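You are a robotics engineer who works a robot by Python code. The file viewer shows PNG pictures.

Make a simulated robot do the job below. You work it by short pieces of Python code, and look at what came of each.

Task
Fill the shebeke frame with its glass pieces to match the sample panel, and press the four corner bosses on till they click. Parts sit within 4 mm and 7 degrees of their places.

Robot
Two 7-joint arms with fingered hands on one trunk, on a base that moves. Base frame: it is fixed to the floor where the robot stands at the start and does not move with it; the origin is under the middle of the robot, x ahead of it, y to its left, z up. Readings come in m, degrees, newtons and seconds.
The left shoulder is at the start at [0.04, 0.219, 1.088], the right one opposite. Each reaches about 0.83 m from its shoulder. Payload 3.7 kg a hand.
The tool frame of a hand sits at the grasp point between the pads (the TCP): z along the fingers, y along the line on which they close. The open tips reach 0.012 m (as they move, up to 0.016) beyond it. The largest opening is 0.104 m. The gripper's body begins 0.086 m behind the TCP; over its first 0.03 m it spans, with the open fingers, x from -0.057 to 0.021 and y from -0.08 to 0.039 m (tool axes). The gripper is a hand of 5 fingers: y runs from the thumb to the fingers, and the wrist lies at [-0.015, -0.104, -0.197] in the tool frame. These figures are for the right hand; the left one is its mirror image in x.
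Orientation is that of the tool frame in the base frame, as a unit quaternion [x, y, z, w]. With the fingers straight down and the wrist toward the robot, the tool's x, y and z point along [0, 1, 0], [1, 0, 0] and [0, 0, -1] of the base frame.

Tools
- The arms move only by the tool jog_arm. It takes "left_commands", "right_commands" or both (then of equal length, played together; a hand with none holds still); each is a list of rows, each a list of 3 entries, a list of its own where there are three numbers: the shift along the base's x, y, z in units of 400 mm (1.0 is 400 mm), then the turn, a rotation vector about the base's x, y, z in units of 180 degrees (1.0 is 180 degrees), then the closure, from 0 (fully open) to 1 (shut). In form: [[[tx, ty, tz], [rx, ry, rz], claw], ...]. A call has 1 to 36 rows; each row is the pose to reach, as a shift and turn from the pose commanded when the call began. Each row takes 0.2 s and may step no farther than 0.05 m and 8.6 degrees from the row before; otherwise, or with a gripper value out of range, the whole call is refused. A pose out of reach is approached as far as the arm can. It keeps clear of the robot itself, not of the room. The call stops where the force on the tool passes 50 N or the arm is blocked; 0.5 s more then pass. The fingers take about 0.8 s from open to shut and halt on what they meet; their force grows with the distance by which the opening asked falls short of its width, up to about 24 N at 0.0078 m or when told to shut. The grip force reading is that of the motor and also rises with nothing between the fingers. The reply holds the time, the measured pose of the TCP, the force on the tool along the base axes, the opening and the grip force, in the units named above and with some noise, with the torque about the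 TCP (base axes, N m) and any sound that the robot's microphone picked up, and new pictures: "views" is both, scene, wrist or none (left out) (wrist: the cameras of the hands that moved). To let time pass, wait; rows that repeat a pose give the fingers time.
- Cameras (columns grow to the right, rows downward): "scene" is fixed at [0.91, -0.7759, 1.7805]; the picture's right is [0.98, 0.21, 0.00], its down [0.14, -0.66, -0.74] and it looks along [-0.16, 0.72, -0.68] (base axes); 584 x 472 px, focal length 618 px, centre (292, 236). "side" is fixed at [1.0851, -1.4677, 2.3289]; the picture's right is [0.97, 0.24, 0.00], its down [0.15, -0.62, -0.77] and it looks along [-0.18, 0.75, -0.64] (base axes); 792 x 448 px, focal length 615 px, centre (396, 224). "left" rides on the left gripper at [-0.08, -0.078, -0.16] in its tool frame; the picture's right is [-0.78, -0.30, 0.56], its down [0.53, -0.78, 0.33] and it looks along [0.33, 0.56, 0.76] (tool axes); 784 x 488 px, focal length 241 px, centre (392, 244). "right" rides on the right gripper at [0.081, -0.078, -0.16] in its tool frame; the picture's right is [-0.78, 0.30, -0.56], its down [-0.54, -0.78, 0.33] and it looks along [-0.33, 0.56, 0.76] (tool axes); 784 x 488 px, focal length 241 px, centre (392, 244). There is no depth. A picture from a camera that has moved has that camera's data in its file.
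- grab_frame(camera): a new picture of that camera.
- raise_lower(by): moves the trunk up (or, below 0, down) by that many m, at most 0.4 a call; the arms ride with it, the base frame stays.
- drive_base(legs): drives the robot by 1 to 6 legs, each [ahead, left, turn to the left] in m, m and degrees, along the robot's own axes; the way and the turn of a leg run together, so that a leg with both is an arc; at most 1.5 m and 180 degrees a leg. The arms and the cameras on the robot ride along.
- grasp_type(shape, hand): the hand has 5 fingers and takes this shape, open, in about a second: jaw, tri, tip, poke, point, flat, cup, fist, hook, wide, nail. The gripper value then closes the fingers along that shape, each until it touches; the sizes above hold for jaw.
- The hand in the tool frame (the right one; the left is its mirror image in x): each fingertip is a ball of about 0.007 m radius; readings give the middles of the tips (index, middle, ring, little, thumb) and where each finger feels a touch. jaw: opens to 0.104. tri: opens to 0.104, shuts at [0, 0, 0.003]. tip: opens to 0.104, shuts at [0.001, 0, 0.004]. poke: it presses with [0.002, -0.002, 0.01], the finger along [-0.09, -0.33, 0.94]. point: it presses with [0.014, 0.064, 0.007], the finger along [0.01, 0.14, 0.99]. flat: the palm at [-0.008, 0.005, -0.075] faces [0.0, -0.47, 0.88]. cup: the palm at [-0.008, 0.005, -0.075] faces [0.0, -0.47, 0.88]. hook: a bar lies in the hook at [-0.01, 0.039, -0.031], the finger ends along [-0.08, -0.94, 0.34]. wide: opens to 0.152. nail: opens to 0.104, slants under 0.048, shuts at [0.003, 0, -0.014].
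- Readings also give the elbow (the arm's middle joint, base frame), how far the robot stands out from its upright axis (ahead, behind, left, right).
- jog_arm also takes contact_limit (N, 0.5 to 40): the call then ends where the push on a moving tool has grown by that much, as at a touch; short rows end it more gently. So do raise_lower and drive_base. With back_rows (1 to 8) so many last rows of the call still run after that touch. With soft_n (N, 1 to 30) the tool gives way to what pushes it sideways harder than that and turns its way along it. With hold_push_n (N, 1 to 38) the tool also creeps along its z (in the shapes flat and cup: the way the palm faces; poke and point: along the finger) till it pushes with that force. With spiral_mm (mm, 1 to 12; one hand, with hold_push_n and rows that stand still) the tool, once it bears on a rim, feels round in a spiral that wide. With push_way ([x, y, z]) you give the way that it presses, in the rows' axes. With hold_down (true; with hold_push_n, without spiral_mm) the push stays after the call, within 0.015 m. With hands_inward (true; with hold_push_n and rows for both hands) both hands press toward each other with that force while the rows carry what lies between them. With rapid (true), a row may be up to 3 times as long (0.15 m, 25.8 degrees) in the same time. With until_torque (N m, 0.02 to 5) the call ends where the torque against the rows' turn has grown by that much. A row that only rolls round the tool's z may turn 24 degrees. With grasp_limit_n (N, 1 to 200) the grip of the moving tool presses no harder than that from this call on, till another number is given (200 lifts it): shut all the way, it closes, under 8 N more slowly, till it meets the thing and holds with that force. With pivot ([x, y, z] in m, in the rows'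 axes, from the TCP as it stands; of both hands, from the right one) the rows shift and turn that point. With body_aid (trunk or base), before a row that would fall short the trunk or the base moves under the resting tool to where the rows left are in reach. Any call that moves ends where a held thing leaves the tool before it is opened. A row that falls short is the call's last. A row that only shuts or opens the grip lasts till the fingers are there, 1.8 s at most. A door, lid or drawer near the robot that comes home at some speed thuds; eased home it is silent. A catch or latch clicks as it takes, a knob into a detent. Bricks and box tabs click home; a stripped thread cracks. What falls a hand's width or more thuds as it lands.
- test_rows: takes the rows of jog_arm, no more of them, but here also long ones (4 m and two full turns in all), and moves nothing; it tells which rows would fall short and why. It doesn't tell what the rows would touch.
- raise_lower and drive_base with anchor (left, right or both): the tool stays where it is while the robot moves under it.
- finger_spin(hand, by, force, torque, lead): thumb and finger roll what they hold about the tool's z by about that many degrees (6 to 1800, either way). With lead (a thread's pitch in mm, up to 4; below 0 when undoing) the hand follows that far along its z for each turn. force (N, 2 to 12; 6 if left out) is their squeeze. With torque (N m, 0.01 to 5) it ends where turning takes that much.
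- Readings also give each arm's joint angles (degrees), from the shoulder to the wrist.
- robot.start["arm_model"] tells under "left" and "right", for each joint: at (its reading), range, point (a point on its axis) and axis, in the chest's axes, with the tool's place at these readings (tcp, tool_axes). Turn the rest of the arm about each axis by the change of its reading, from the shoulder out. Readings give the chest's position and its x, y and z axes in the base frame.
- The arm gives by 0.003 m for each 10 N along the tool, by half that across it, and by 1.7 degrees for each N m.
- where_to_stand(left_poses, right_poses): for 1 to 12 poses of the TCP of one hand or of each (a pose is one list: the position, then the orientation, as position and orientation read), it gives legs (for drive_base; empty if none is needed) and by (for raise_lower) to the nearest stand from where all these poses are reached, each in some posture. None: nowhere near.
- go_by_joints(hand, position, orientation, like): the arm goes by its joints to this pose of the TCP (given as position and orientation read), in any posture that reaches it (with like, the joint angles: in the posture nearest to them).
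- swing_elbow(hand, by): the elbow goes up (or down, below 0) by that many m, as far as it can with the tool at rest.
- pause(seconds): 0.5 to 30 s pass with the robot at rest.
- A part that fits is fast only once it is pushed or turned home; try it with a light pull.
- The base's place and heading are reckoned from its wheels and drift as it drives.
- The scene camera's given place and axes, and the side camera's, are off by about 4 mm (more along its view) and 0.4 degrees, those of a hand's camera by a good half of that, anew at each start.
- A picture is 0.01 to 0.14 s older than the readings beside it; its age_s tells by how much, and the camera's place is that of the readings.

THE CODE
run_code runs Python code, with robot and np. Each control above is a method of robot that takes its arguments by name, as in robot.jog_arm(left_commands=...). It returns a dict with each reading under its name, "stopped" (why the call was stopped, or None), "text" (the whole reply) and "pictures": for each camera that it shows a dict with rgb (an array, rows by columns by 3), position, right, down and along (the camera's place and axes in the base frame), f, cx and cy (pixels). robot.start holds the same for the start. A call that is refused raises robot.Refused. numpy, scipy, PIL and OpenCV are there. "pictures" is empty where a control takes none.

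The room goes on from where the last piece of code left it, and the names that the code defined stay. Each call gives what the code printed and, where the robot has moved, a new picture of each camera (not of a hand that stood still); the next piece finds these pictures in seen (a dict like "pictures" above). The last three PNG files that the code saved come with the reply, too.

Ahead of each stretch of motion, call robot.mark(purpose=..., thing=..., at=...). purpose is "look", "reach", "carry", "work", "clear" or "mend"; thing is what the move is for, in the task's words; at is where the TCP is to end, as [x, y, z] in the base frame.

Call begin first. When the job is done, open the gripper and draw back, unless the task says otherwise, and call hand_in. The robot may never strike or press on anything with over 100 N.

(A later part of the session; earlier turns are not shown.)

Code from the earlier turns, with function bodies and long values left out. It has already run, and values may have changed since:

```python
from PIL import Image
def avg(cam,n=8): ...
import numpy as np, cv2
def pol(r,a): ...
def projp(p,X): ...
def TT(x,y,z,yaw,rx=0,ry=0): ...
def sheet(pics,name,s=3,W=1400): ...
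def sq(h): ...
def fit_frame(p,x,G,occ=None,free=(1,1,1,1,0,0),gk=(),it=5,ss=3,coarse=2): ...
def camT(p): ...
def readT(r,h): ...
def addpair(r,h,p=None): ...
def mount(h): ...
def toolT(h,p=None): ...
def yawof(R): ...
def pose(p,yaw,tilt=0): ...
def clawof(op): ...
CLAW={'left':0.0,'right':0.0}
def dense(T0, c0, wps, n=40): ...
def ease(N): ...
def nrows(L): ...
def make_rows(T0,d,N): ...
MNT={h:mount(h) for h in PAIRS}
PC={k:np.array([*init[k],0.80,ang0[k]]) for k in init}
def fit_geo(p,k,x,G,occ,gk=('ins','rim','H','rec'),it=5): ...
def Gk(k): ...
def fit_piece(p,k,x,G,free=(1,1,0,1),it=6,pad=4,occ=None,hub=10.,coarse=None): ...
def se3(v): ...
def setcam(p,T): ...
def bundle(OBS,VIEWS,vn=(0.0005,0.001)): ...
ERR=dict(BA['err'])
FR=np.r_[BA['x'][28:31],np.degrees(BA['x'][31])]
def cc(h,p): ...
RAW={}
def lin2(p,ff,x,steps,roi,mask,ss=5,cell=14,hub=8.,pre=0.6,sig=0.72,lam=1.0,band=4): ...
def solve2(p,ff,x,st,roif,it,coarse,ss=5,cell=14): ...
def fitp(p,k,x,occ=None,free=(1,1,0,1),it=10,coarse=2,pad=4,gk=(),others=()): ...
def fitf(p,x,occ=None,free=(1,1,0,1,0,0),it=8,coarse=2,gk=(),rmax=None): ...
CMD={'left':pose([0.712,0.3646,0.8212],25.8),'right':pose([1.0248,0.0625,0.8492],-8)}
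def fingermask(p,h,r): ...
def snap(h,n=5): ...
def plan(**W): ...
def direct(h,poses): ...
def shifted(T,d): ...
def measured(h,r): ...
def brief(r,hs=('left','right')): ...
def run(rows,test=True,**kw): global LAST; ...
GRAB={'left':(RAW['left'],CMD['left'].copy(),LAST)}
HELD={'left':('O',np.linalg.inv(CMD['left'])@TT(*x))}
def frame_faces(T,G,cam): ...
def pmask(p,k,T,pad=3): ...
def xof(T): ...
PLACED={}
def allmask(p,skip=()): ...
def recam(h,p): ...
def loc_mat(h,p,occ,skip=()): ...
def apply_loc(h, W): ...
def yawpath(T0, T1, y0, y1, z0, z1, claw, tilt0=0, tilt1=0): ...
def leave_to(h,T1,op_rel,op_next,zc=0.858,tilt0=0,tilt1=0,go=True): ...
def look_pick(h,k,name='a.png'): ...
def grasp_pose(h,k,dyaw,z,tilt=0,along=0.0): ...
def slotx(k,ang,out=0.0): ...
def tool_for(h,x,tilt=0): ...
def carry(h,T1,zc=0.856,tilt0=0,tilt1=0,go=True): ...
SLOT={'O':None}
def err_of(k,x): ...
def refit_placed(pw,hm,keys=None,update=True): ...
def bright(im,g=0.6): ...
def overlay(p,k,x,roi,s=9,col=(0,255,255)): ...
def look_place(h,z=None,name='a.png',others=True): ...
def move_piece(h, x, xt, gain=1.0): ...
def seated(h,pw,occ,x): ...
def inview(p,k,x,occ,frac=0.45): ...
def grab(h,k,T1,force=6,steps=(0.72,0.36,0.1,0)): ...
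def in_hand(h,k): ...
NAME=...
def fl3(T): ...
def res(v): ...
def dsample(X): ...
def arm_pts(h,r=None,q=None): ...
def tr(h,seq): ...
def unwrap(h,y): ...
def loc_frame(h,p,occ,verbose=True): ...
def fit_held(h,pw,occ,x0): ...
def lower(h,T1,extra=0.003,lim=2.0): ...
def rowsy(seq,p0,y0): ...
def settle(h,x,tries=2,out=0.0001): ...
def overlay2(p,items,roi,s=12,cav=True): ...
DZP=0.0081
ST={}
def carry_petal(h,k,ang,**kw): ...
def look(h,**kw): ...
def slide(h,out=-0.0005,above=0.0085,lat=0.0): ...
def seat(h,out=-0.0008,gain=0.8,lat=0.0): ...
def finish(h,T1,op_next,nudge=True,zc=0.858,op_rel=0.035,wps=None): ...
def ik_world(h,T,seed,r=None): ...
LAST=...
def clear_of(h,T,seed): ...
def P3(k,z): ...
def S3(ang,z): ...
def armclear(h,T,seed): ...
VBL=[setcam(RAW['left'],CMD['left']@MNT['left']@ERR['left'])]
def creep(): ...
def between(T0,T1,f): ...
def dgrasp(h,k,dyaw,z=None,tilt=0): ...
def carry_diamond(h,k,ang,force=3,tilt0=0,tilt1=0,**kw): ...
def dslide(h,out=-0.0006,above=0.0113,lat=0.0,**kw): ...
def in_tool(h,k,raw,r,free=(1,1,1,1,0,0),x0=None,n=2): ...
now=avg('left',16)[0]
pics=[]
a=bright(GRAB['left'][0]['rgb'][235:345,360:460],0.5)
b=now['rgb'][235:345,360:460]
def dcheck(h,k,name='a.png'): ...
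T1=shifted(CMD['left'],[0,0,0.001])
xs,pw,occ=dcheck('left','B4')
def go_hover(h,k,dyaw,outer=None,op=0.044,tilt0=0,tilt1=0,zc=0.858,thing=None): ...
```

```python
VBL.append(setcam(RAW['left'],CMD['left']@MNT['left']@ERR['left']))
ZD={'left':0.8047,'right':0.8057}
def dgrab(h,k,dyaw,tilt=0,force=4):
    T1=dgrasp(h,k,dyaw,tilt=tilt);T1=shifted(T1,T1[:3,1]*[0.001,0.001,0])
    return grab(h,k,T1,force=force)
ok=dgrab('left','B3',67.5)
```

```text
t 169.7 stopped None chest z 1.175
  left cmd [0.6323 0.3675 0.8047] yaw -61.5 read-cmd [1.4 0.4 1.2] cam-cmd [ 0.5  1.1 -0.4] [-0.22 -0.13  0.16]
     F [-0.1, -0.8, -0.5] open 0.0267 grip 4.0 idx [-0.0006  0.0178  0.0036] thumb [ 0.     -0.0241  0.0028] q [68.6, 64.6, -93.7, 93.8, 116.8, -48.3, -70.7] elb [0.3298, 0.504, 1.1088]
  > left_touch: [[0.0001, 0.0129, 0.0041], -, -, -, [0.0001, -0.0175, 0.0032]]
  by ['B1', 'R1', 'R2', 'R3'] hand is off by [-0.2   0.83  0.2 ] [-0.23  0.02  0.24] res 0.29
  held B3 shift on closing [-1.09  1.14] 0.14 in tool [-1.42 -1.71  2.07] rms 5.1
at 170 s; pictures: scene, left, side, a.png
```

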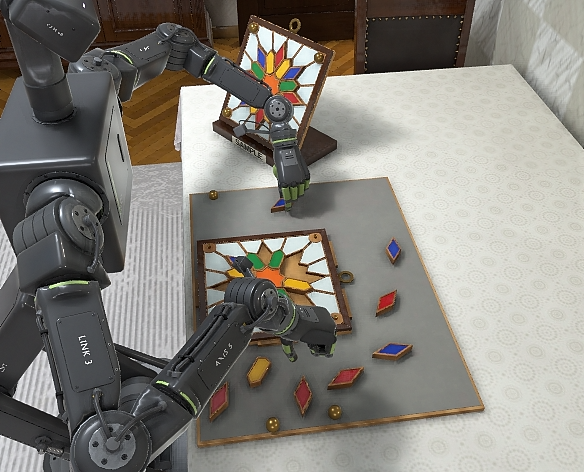

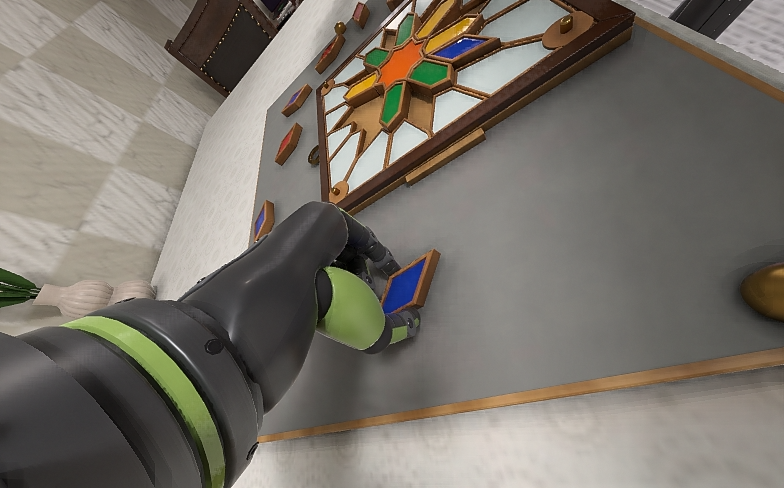

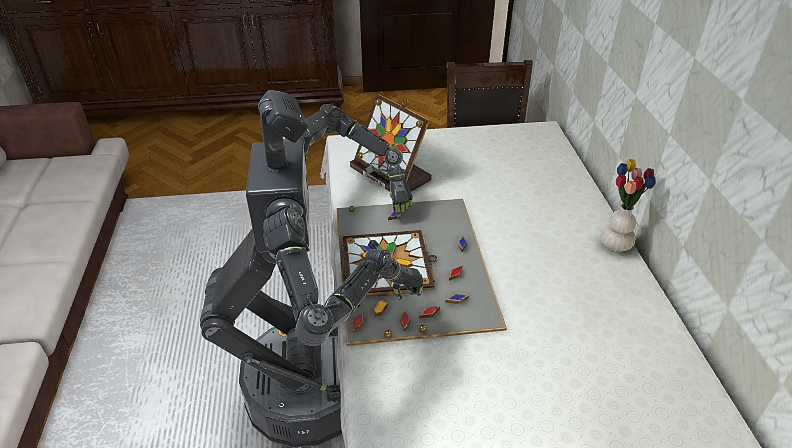

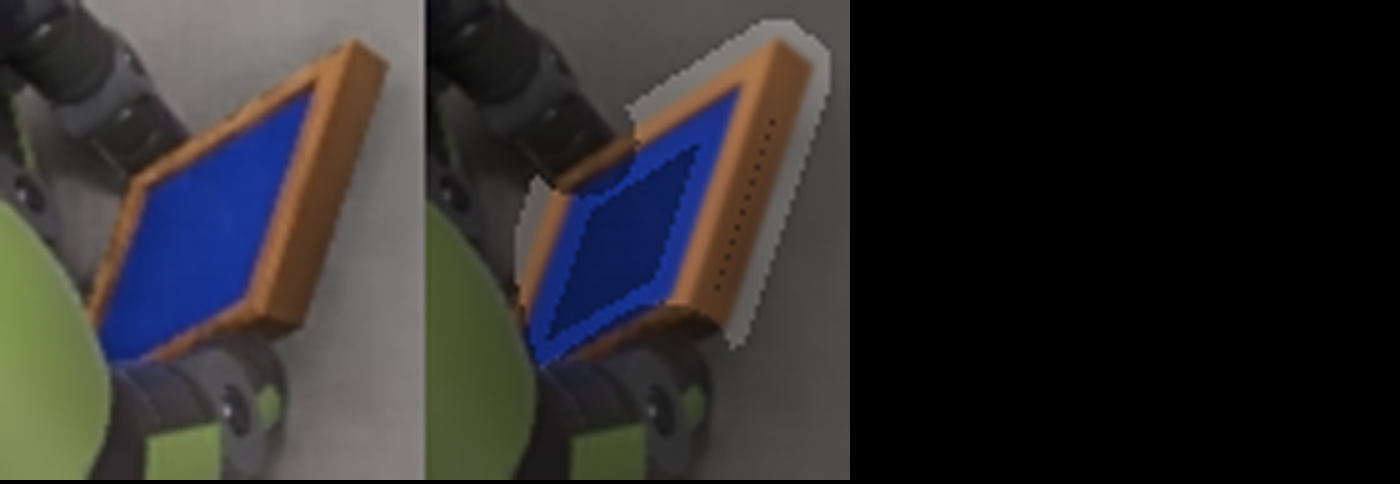

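```python
VBL.append(setcam(RAW['left'],CMD['left']@MNT['left']@ERR['left']))
p,occ=snap('left',12)
try:
    W,pic=loc_frame('left',p,occ);pw=setcam(p,W@camT(p));Tt=camT(pw)@np.linalg.inv(MNT['left']@ERR['left']);print(np.round(Tt[:3,3],4),LAST['left_position'])
    x,rms,pic2,A=fitp(pw,'B3',PC['B3'],occ,coarse=2);print(np.round((np.linalg.inv(Tt)@TT(*x))[:3,3]*1000,2),rms)
except Exception as e: print(e)
for free in [(1,1,1,1,0,0),(1,1,1,1,1,1)]:
    print(in_tool('left','B3',RAW['left'],LAST,free)[:3])
b=RAW['left']['rgb'][235:345,360:460]
Image.fromarray(cv2.resize(np.hstack([a,bright(b,0.8)]),None,fx=8,fy=8,interpolation=cv2.INTER_CUBIC)).save('a.png')
```

```text
frame seen off by [-0.44 -0.7  -0.07] [0.13 0.16 0.06] rms 7.3
[0.6331 0.3691 0.8043] [0.6337, 0.3679, 0.8059]
[-1.67 -2.07  1.48] 4.87087044648752
(array([-1.32, -1.57,  2.31]), array([-67.54,  -0.13,   0.19]), 5.19)
(array([-0.98, -0.98,  3.39]), array([-67.52,  -0.28,   0.68]), 5.16)
at 170 s; pictures: a.png
```

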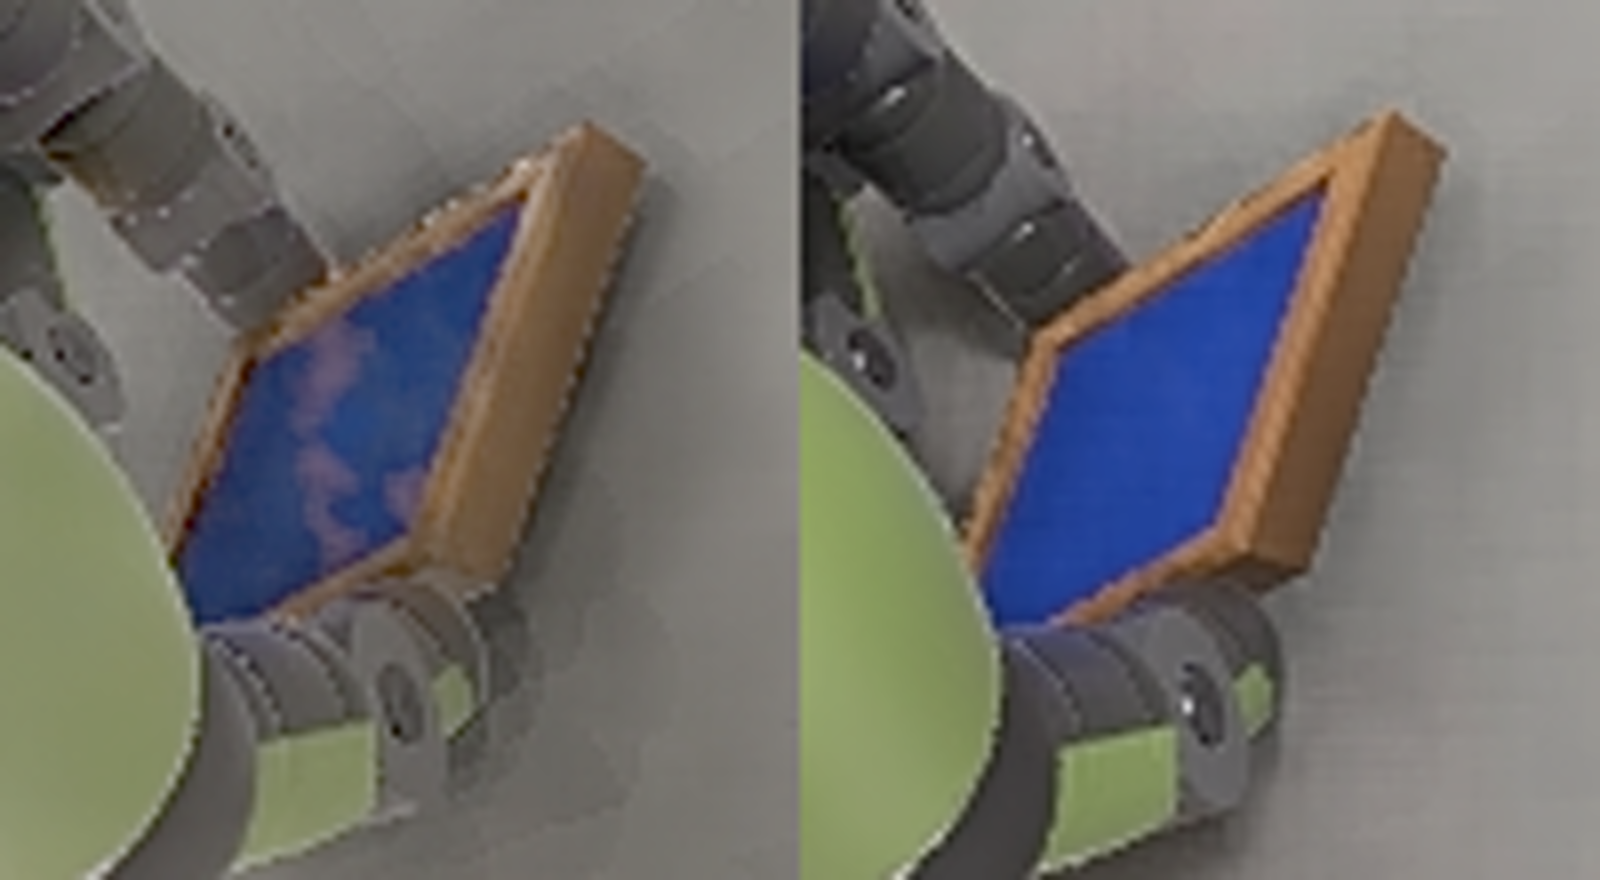

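```python
H_=HELD['left'][1].copy();H_[:3,3]=[-0.00158,-0.00195,0.0017];HELD['left']=('B3',H_)
x=carry_diamond('left','B3',-135,force=3.5)
```

```text
to [0.6261, 0.0188, 0.8324] -46.76236338758073
t 172.5 stopped None chest z 1.174
  left cmd [0.6261 0.0188 0.8324] yaw -46.8 read-cmd [ 4.  -1.8  1. ] cam-cmd [ 2.  -0.7 -0.6] [-0.09 -0.05 -0.2 ]
     F [-1.0, 0.1, -0.6] open 0.0244 grip 3.3 idx [-0.0006  0.0178  0.0036] thumb [ 0.     -0.0241  0.0028] q [65.6, 24.3, -97.3, 123.4, 38.3, -58.2, 41.1] elb [0.5021, 0.3915, 1.0402]
  > left_touch: [[0.0005, 0.0134, 0.0036], -, -, -, [0.0006, -0.0186, 0.0035]]
  frame seen off by [-2.52  2.64  1.1 ] [0.12 0.05 0.22] rms 5.1
  held B3 out/left/turn [ 5.35  2.9  -0.12] above seat 16.7 lowest over white 9.5 | vs grasp [0.25 1.06] [0.   1.72] rms 4.4
   laid O out/left/turn [-0.18  0.13 -0.27] was [-0.76 -0.64 -0.07] rms 4.1
   laid G2 out/left/turn [ 0.23 -0.54  0.3 ] was [ 0.08 -0.06 -0.07] rms 4.2
   laid Y4 out/left/turn [ 0.66 -0.05 -0.36] was [ 0.47 -0.36  0.38] rms 4.4
   laid Y1 out/left/turn [ 0.07  0.43 -0.29] was [ 1.04 -0.43 -0.21] rms 5.2
   laid G1 out/left/turn [ 0.33 -0.39 -0.93] was [-0.11 -0.   -0.08] rms 3.5
at 173 s; pictures: scene, left, side, a.png
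```

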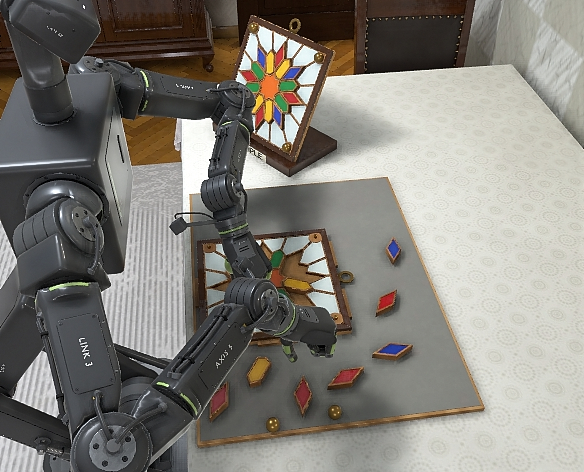

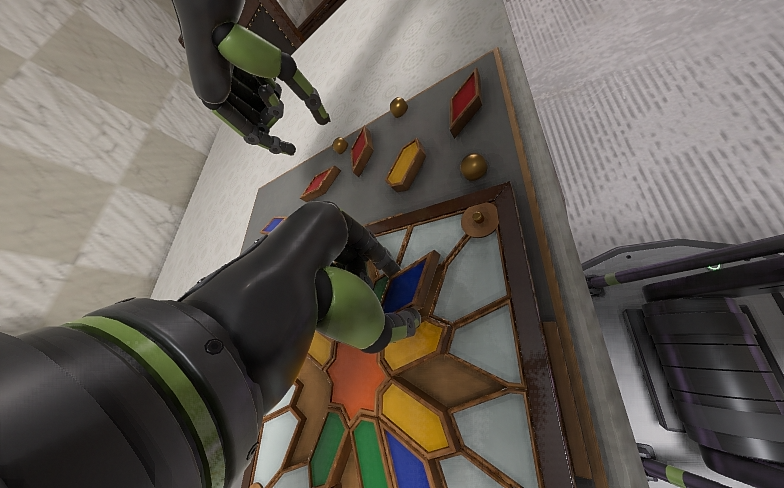

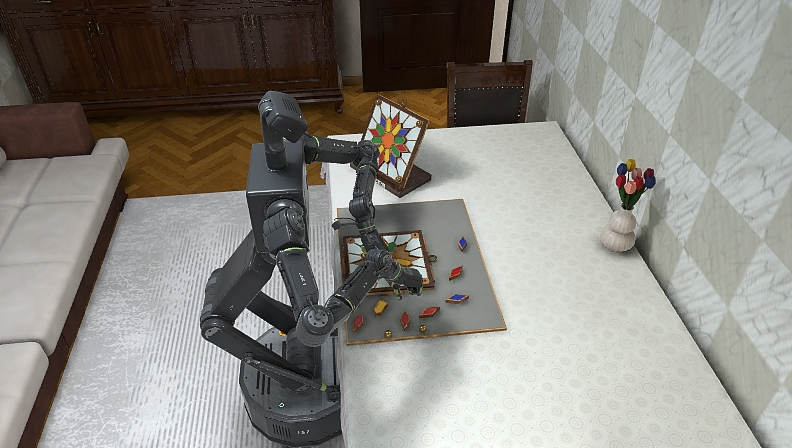

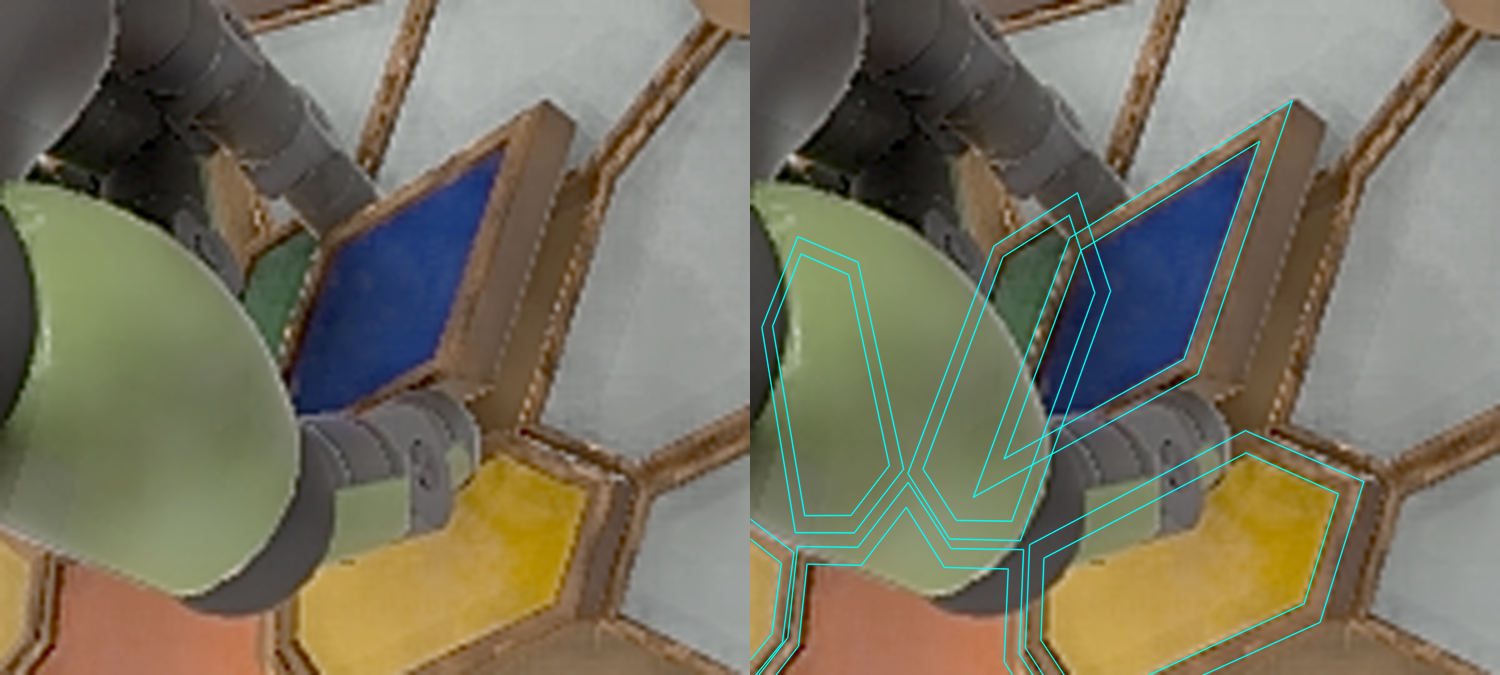

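```python
VBR=[ST['left'][1]]
def dslide(h,out=-0.0006,above=0.0134,lat=0.0,**kw):
    x=ST[h][0];k=HELD[h][0];e=err_of(k,x);o0=e[0]/1000
    def at(o,a):
        t=slotx(k,SLOT[k],o);t[2]+=a;t[:2]+=pol(lat,t[3]+90);return move_piece(h,x,t)
    a0=x[2]-FR[2]-DZP
    r=run(direct(h,[(at(max(0.004,o0-0.0015),max(0.0165,a0-0.0025)),1),(at(0.0028,above+0.0012),1),(at(0.0008,above+0.0002),1),(at(out,above),1)]),**kw)
    return look(h)
x=dslide('left')
```

```text
t 173.7 stopped None chest z 1.174
  left cmd [0.6282 0.0228 0.8278] yaw -46.8 read-cmd [0.3 1.2 2.3] cam-cmd [-0.4  1.6  1. ] [-0.11 -0.07 -0.14]
     F [0.4, -1.0, -0.4] open 0.0244 grip 3.4 idx [-0.0006  0.0178  0.0036] thumb [ 0.     -0.0241  0.0028] q [65.4, 25.8, -97.5, 123.7, 38.3, -57.3, 40.3] elb [0.4981, 0.3971, 1.0415]
  > left_touch: [[-0.0003, 0.0129, 0.004], -, -, -, [0.0003, -0.0175, 0.0029]]
  frame seen off by [ 0.75 -0.24  0.02] [0.14 0.01 0.13] rms 5.2
  held B3 out/left/turn [-0.76 -1.05 -0.14] above seat 13.3 lowest over white 7.0 | vs grasp [0.34 1.34] [ 0.   -0.29] rms 4.5
   laid O out/left/turn [-0.18  0.04 -0.17] was [-0.18  0.13 -0.27] rms 4.2
   laid G2 out/left/turn [ 0.16 -0.73  0.45] was [ 0.23 -0.54  0.3 ] rms 4.1
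   laid Y4 out/left/turn [ 0.43 -0.06 -0.15] was [ 0.66 -0.05 -0.36] rms 4.2
   laid Y1 out/left/turn [ 0.05  0.33 -0.13] was [ 0.07  0.43 -0.29] rms 5.2
   laid G1 out/left/turn [ 0.41 -0.48 -0.68] was [ 0.33 -0.39 -0.93] rms 4.2
   laid B4 out/left/turn [-1.08  0.26 -0.43] was [-1.07  0.48 -0.52] rms 5.3
at 174 s; pictures: scene, left, side, a.png
```

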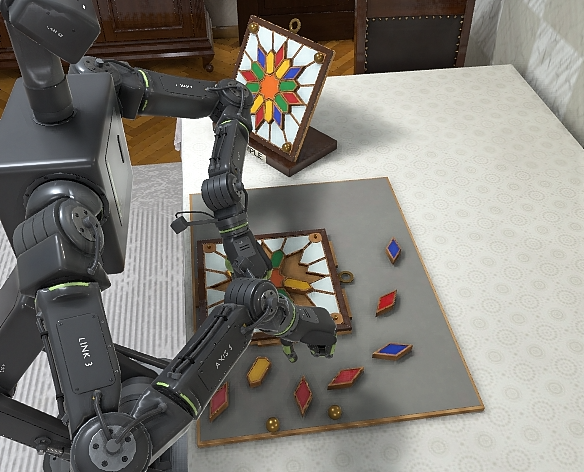

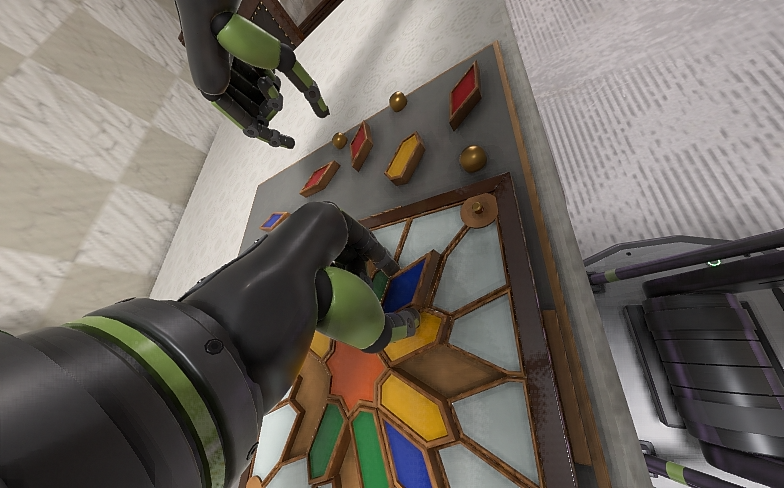

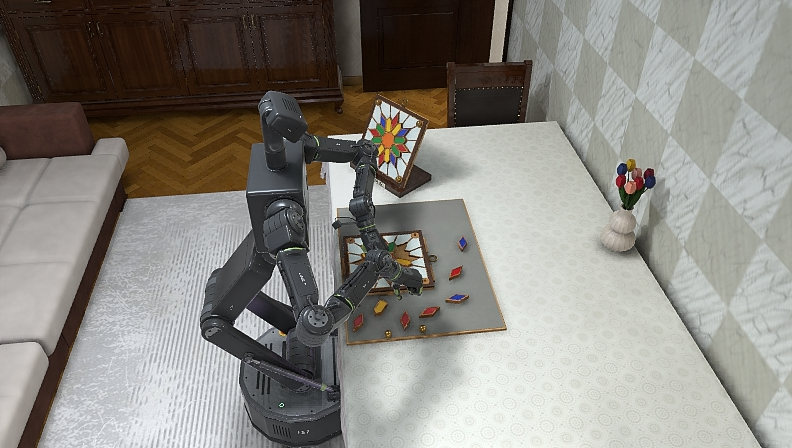

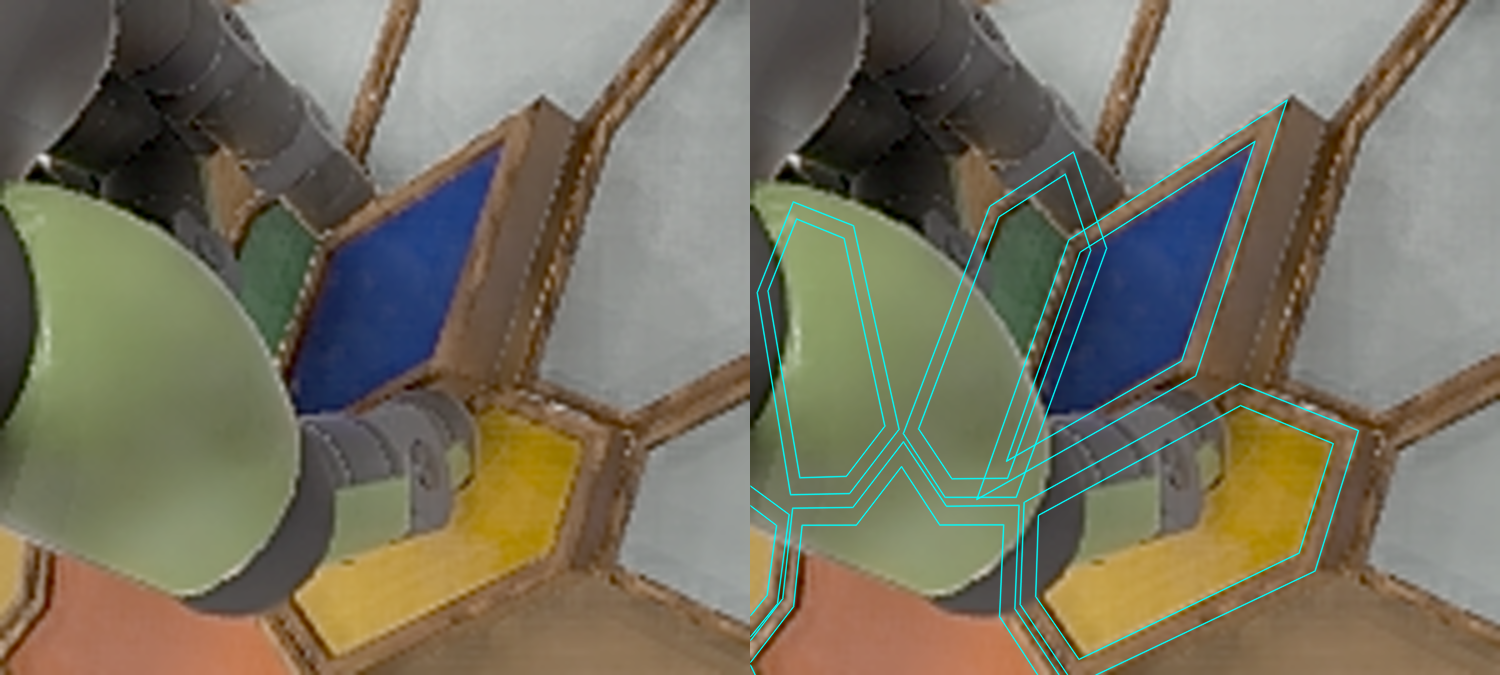

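```python
def dtrim(h,out=-0.0006,above=None,lat=0.0,gain=0.85):
    x=ST[h][0];k=HELD[h][0];t=slotx(k,SLOT[k],out);t[2]=x[2] if above is None else t[2]+above;t[:2]+=pol(lat,t[3]+90)
    T1=move_piece(h,x,t,gain=gain)
    r=run(direct(h,[(T1,1)]));return look(h)
x=dtrim('left',above=0.0128)
```

```text
t 174.4 stopped None chest z 1.174
  left cmd [0.6279 0.0226 0.8272] yaw -46.8 read-cmd [ 2.  -0.4  2.7] cam-cmd [0.7 1.9 1.5] [-0.08 -0.22 -0.09]
     F [-0.4, 0.0, -0.1] open 0.0244 grip 3.3 idx [-0.0006  0.0178  0.0036] thumb [ 0.     -0.0241  0.0028] q [65.4, 25.5, -97.5, 123.4, 38.3, -57.2, 40.3] elb [0.4982, 0.3968, 1.0393]
  > left_touch: [[0.0, 0.0128, 0.0044], -, -, -, [0.0004, -0.0182, 0.0031]]
  frame seen off by [-0.61 -0.23 -0.86] [0.12 0.04 0.17] rms 5.1
  held B3 out/left/turn [-0.89  0.03 -0.14] above seat 13.5 lowest over white 6.4 | vs grasp [0.24 1.21] [0.   1.52] rms 4.7
   laid O out/left/turn [-0.12  0.05 -0.22] was [-0.18  0.04 -0.17] rms 4.4
   laid G2 out/left/turn [ 0.18 -0.6   0.47] was [ 0.16 -0.73  0.45] rms 4.2
   laid Y4 out/left/turn [ 0.31 -0.29 -0.16] was [ 0.43 -0.06 -0.15] rms 4.1
   laid Y1 out/left/turn [ 0.11  0.38 -0.18] was [ 0.05  0.33 -0.13] rms 4.8
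   laid G1 out/left/turn [ 0.38 -0.33 -0.96] was [ 0.41 -0.48 -0.68] rms 3.9
   laid B4 out/left/turn [-0.96  0.24 -0.55] was [-1.08  0.26 -0.43] rms 5.3
at 174 s; pictures: scene, side, a.png
```

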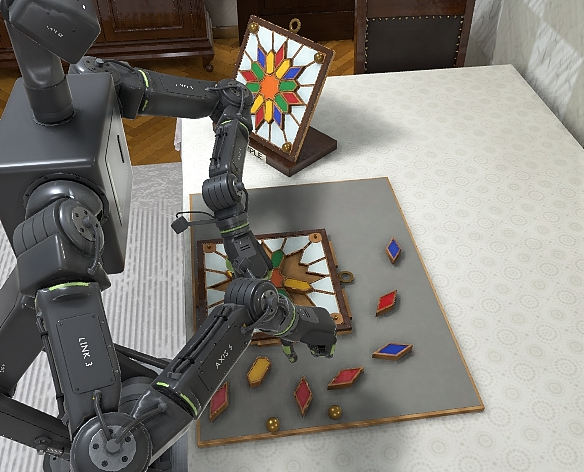

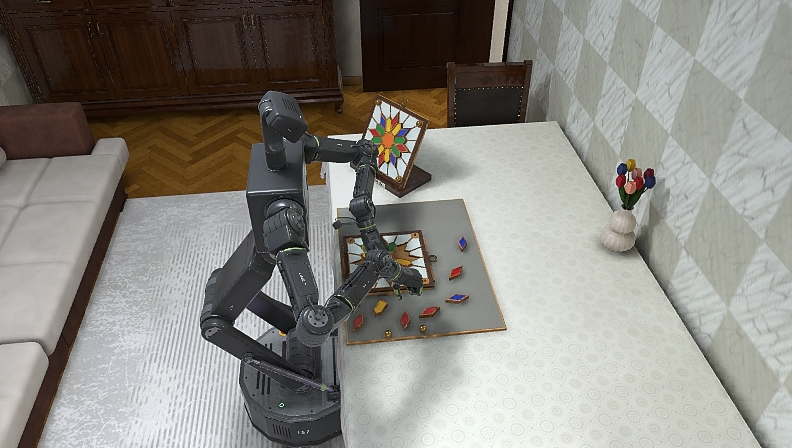

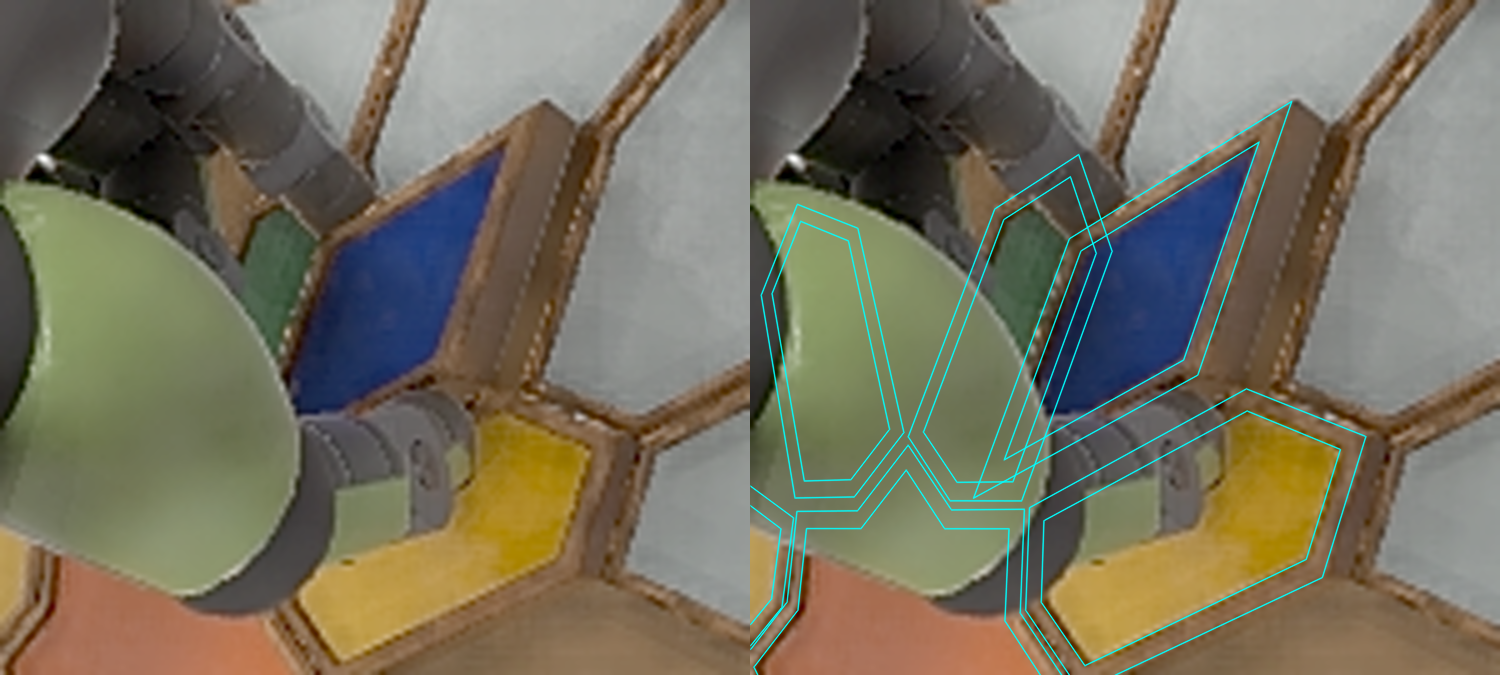

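```python
def dopen(h,op=0.042):
    k=HELD[h][0];robot.mark(purpose='clear',thing=NAME[k[0]],at=fl3(CMD[h]))
    r=run(direct(h,[(CMD[h],clawof(op))]));HELD.pop(h)
    xs,pw,occ=dcheck(h,k);PLACED[k]=xs;return xs,pw,occ
xs,pw,occ=dopen('left');VBR.append(pw)
```

```text
t 175.9 stopped None chest z 1.174
  left cmd [0.6283 0.0229 0.8279] yaw -46.9 read-cmd [ 1.4 -0.4  1.8] cam-cmd [0.1 2.  0.6] [-0.07 -0.21  0.04]
     F [-0.1, -0.6, 0.0] open 0.0393 grip 0.1 idx [0.0003 0.0281 0.0052] thumb [-0.0001 -0.03    0.0026] q [65.4, 25.6, -97.5, 123.4, 38.3, -57.2, 40.3] elb [0.4982, 0.3968, 1.0393]
  frame seen off by [-0.12 -0.04  0.32] [0.   0.13 0.25] rms 5.1
  as seated [-0.68 -0.57  0.01] rms 4.1 | free [-0.42 -1.4   1.75] dz 1.3 [-1.4  2.7] rms 4.4
at 176 s; pictures: scene, left, side, a.png
```

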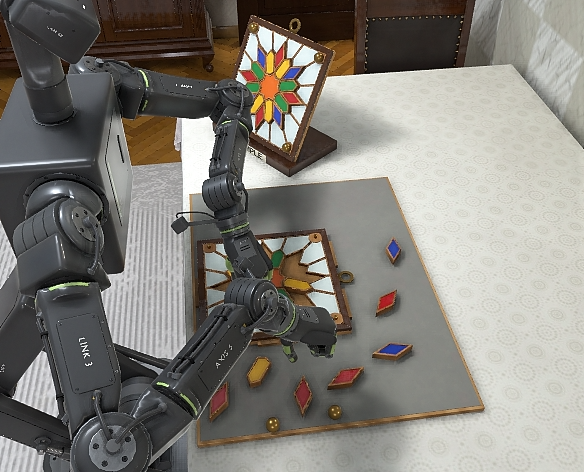

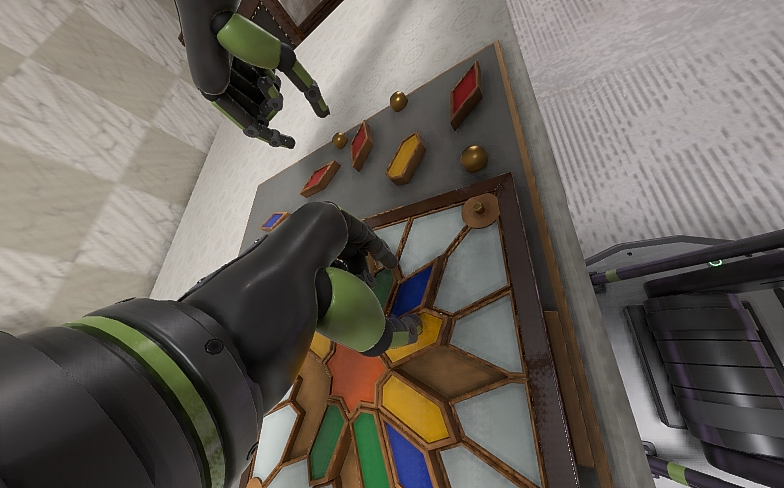

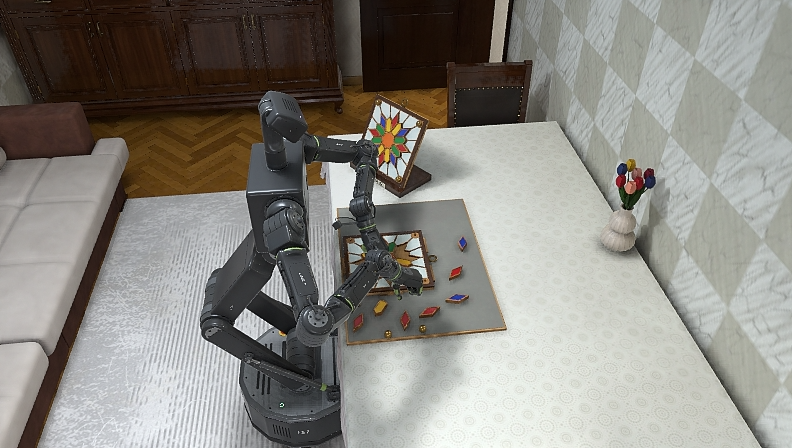

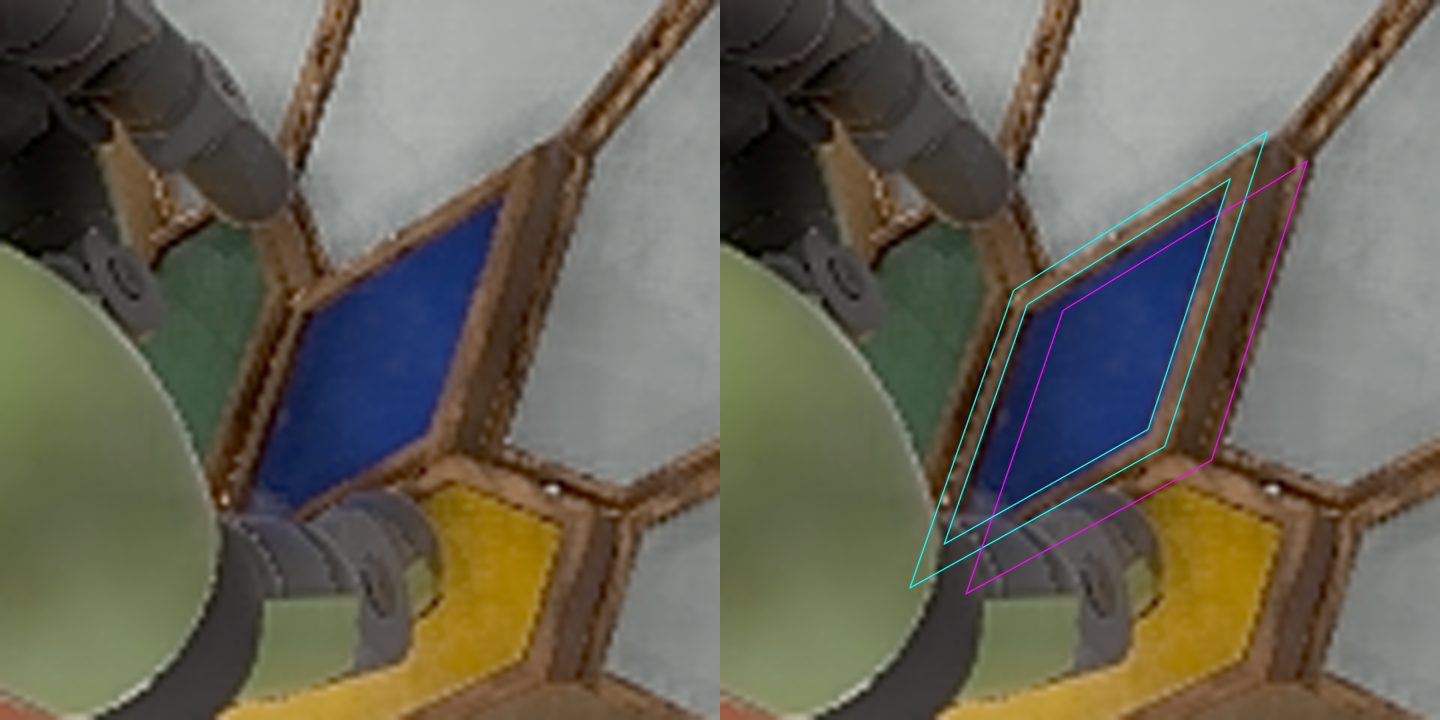

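```python
print(np.round(pose([0,0,0],0,-15),3))
r=go_hover('left','R1',67.5,outer=-115)
```

```text
[[ 0.     1.     0.     0.   ]
 [ 0.966  0.    -0.259  0.   ]
 [-0.259  0.    -0.966  0.   ]
 [ 0.     0.     0.     1.   ]]
t 178.5 stopped None chest z 1.1751
  left cmd [0.9134 0.1012 0.828 ] yaw -47.7 read-cmd [0.9 0.7 4.4] cam-cmd [0.1 0.6 3.4] [-0.14 -0.3   0.16]
     F [0.4, 0.3, -0.3] open 0.0432 grip 0.1 idx [-0.0005  0.0285  0.0036] thumb [-0.0001 -0.03    0.0026] q [72.3, 1.2, -83.8, 43.8, 93.3, -48.0, -33.7] elb [0.5778, 0.284, 1.0714]
  by ['B2', 'R2', 'R3'] hand is off by [ 0.48 -1.53  1.76] [-0.02 -0.01  0.01] res 0.22
   R1 [ 9.134000e-01  1.001000e-01  8.028000e-01 -1.152479e+02] moved [ 0.5 -0.5] -0.1 rms 4.3
at 179 s; pictures: scene, left, side, a.png
```

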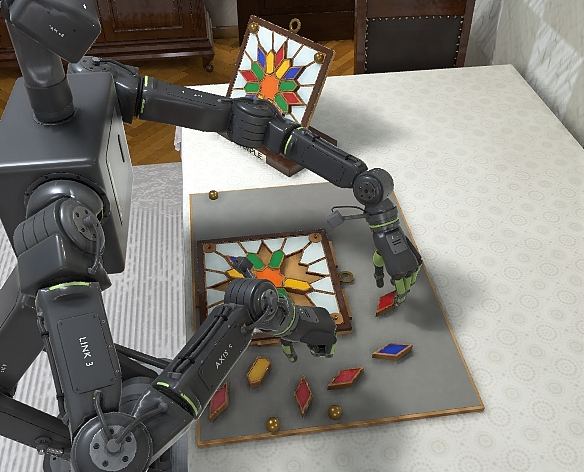

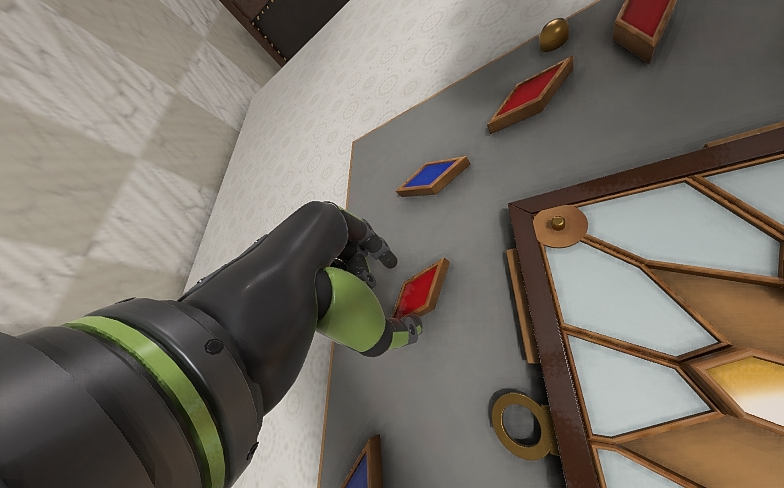

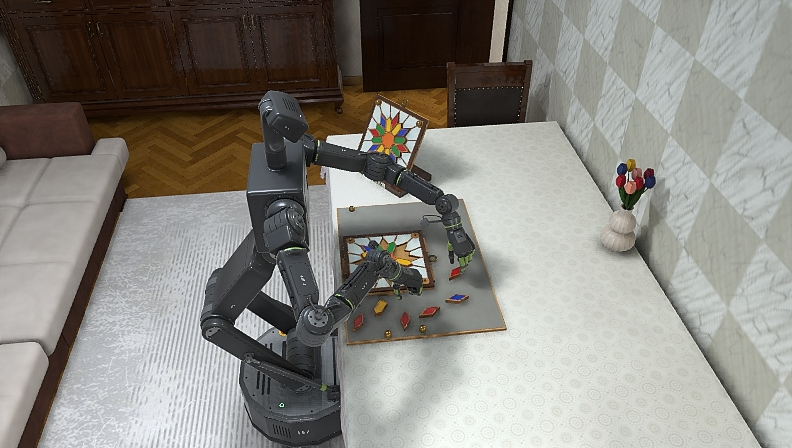

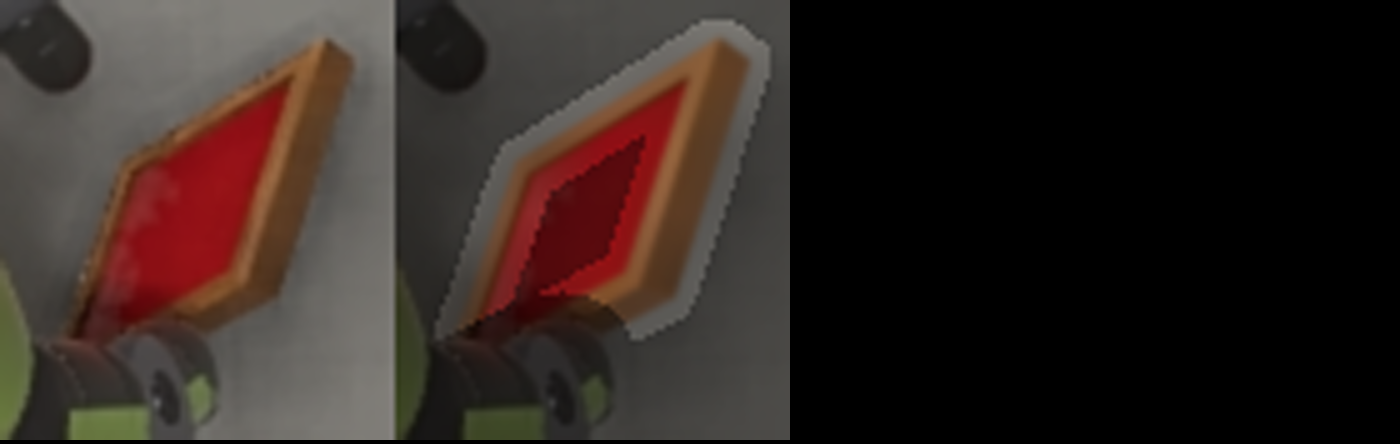

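```python
VBR.append(setcam(RAW['left'],CMD['left']@MNT['left']@ERR['left']))
ok=dgrab('left','R1',67.5)
def recheck(h,k):
    p,occ=snap(h,10)
    try:
        W,pic=loc_frame(h,p,occ);pw=setcam(p,W@camT(p));Tt=camT(pw)@np.linalg.inv(MNT[h]@ERR[h]);print(np.round(Tt[:3,3],4),LAST[h+'_position'])
        x,rms,pic2,A=fitp(pw,k,PC[k],occ,coarse=2);H_=np.linalg.inv(Tt)@TT(*x);print('by frame',np.round(H_[:3,3]*1000,2),rms);return H_
    except Exception as e: print(e)
H2=recheck('left','R1')
```

```text
t 181.4 stopped None chest z 1.1751
  left cmd [0.9146 0.0999 0.8047] yaw -47.7 read-cmd [0.1 2.3 0.3] cam-cmd [-0.8  2.8  0.7] [ 0.01 -0.36  0.2 ]
     F [0.1, 0.4, -0.3] open 0.0287 grip 3.9 idx [0.0002 0.022  0.0038] thumb [ 0.0004 -0.0224  0.0025] q [69.7, -0.9, -82.8, 38.9, 93.5, -46.7, -38.0] elb [0.576, 0.2717, 1.0591]
  > left_touch: [[0.0002, 0.0164, 0.0044], -, -, -, [0.0007, -0.0147, 0.0029]]
  by ['B2', 'R2'] hand is off by [ 1.06  0.66 -0.7 ] [ 0.02 -0.01  0.  ] res 0.05
  held R1 shift on closing [ 1.37 -0.38] -0.59 in tool [-1.27 -0.03  1.17] rms 3.3
  frame seen off by [ 0.73  0.79 -0.34] [-0.32 -0.39  0.1 ] rms 8.3
[0.915  0.1012 0.8041] [0.9147, 0.1022, 0.805]
by frame [-1.18  0.12  1.32] 3.1601131272290286
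at 181 s; pictures: scene, left, side, a.png
```

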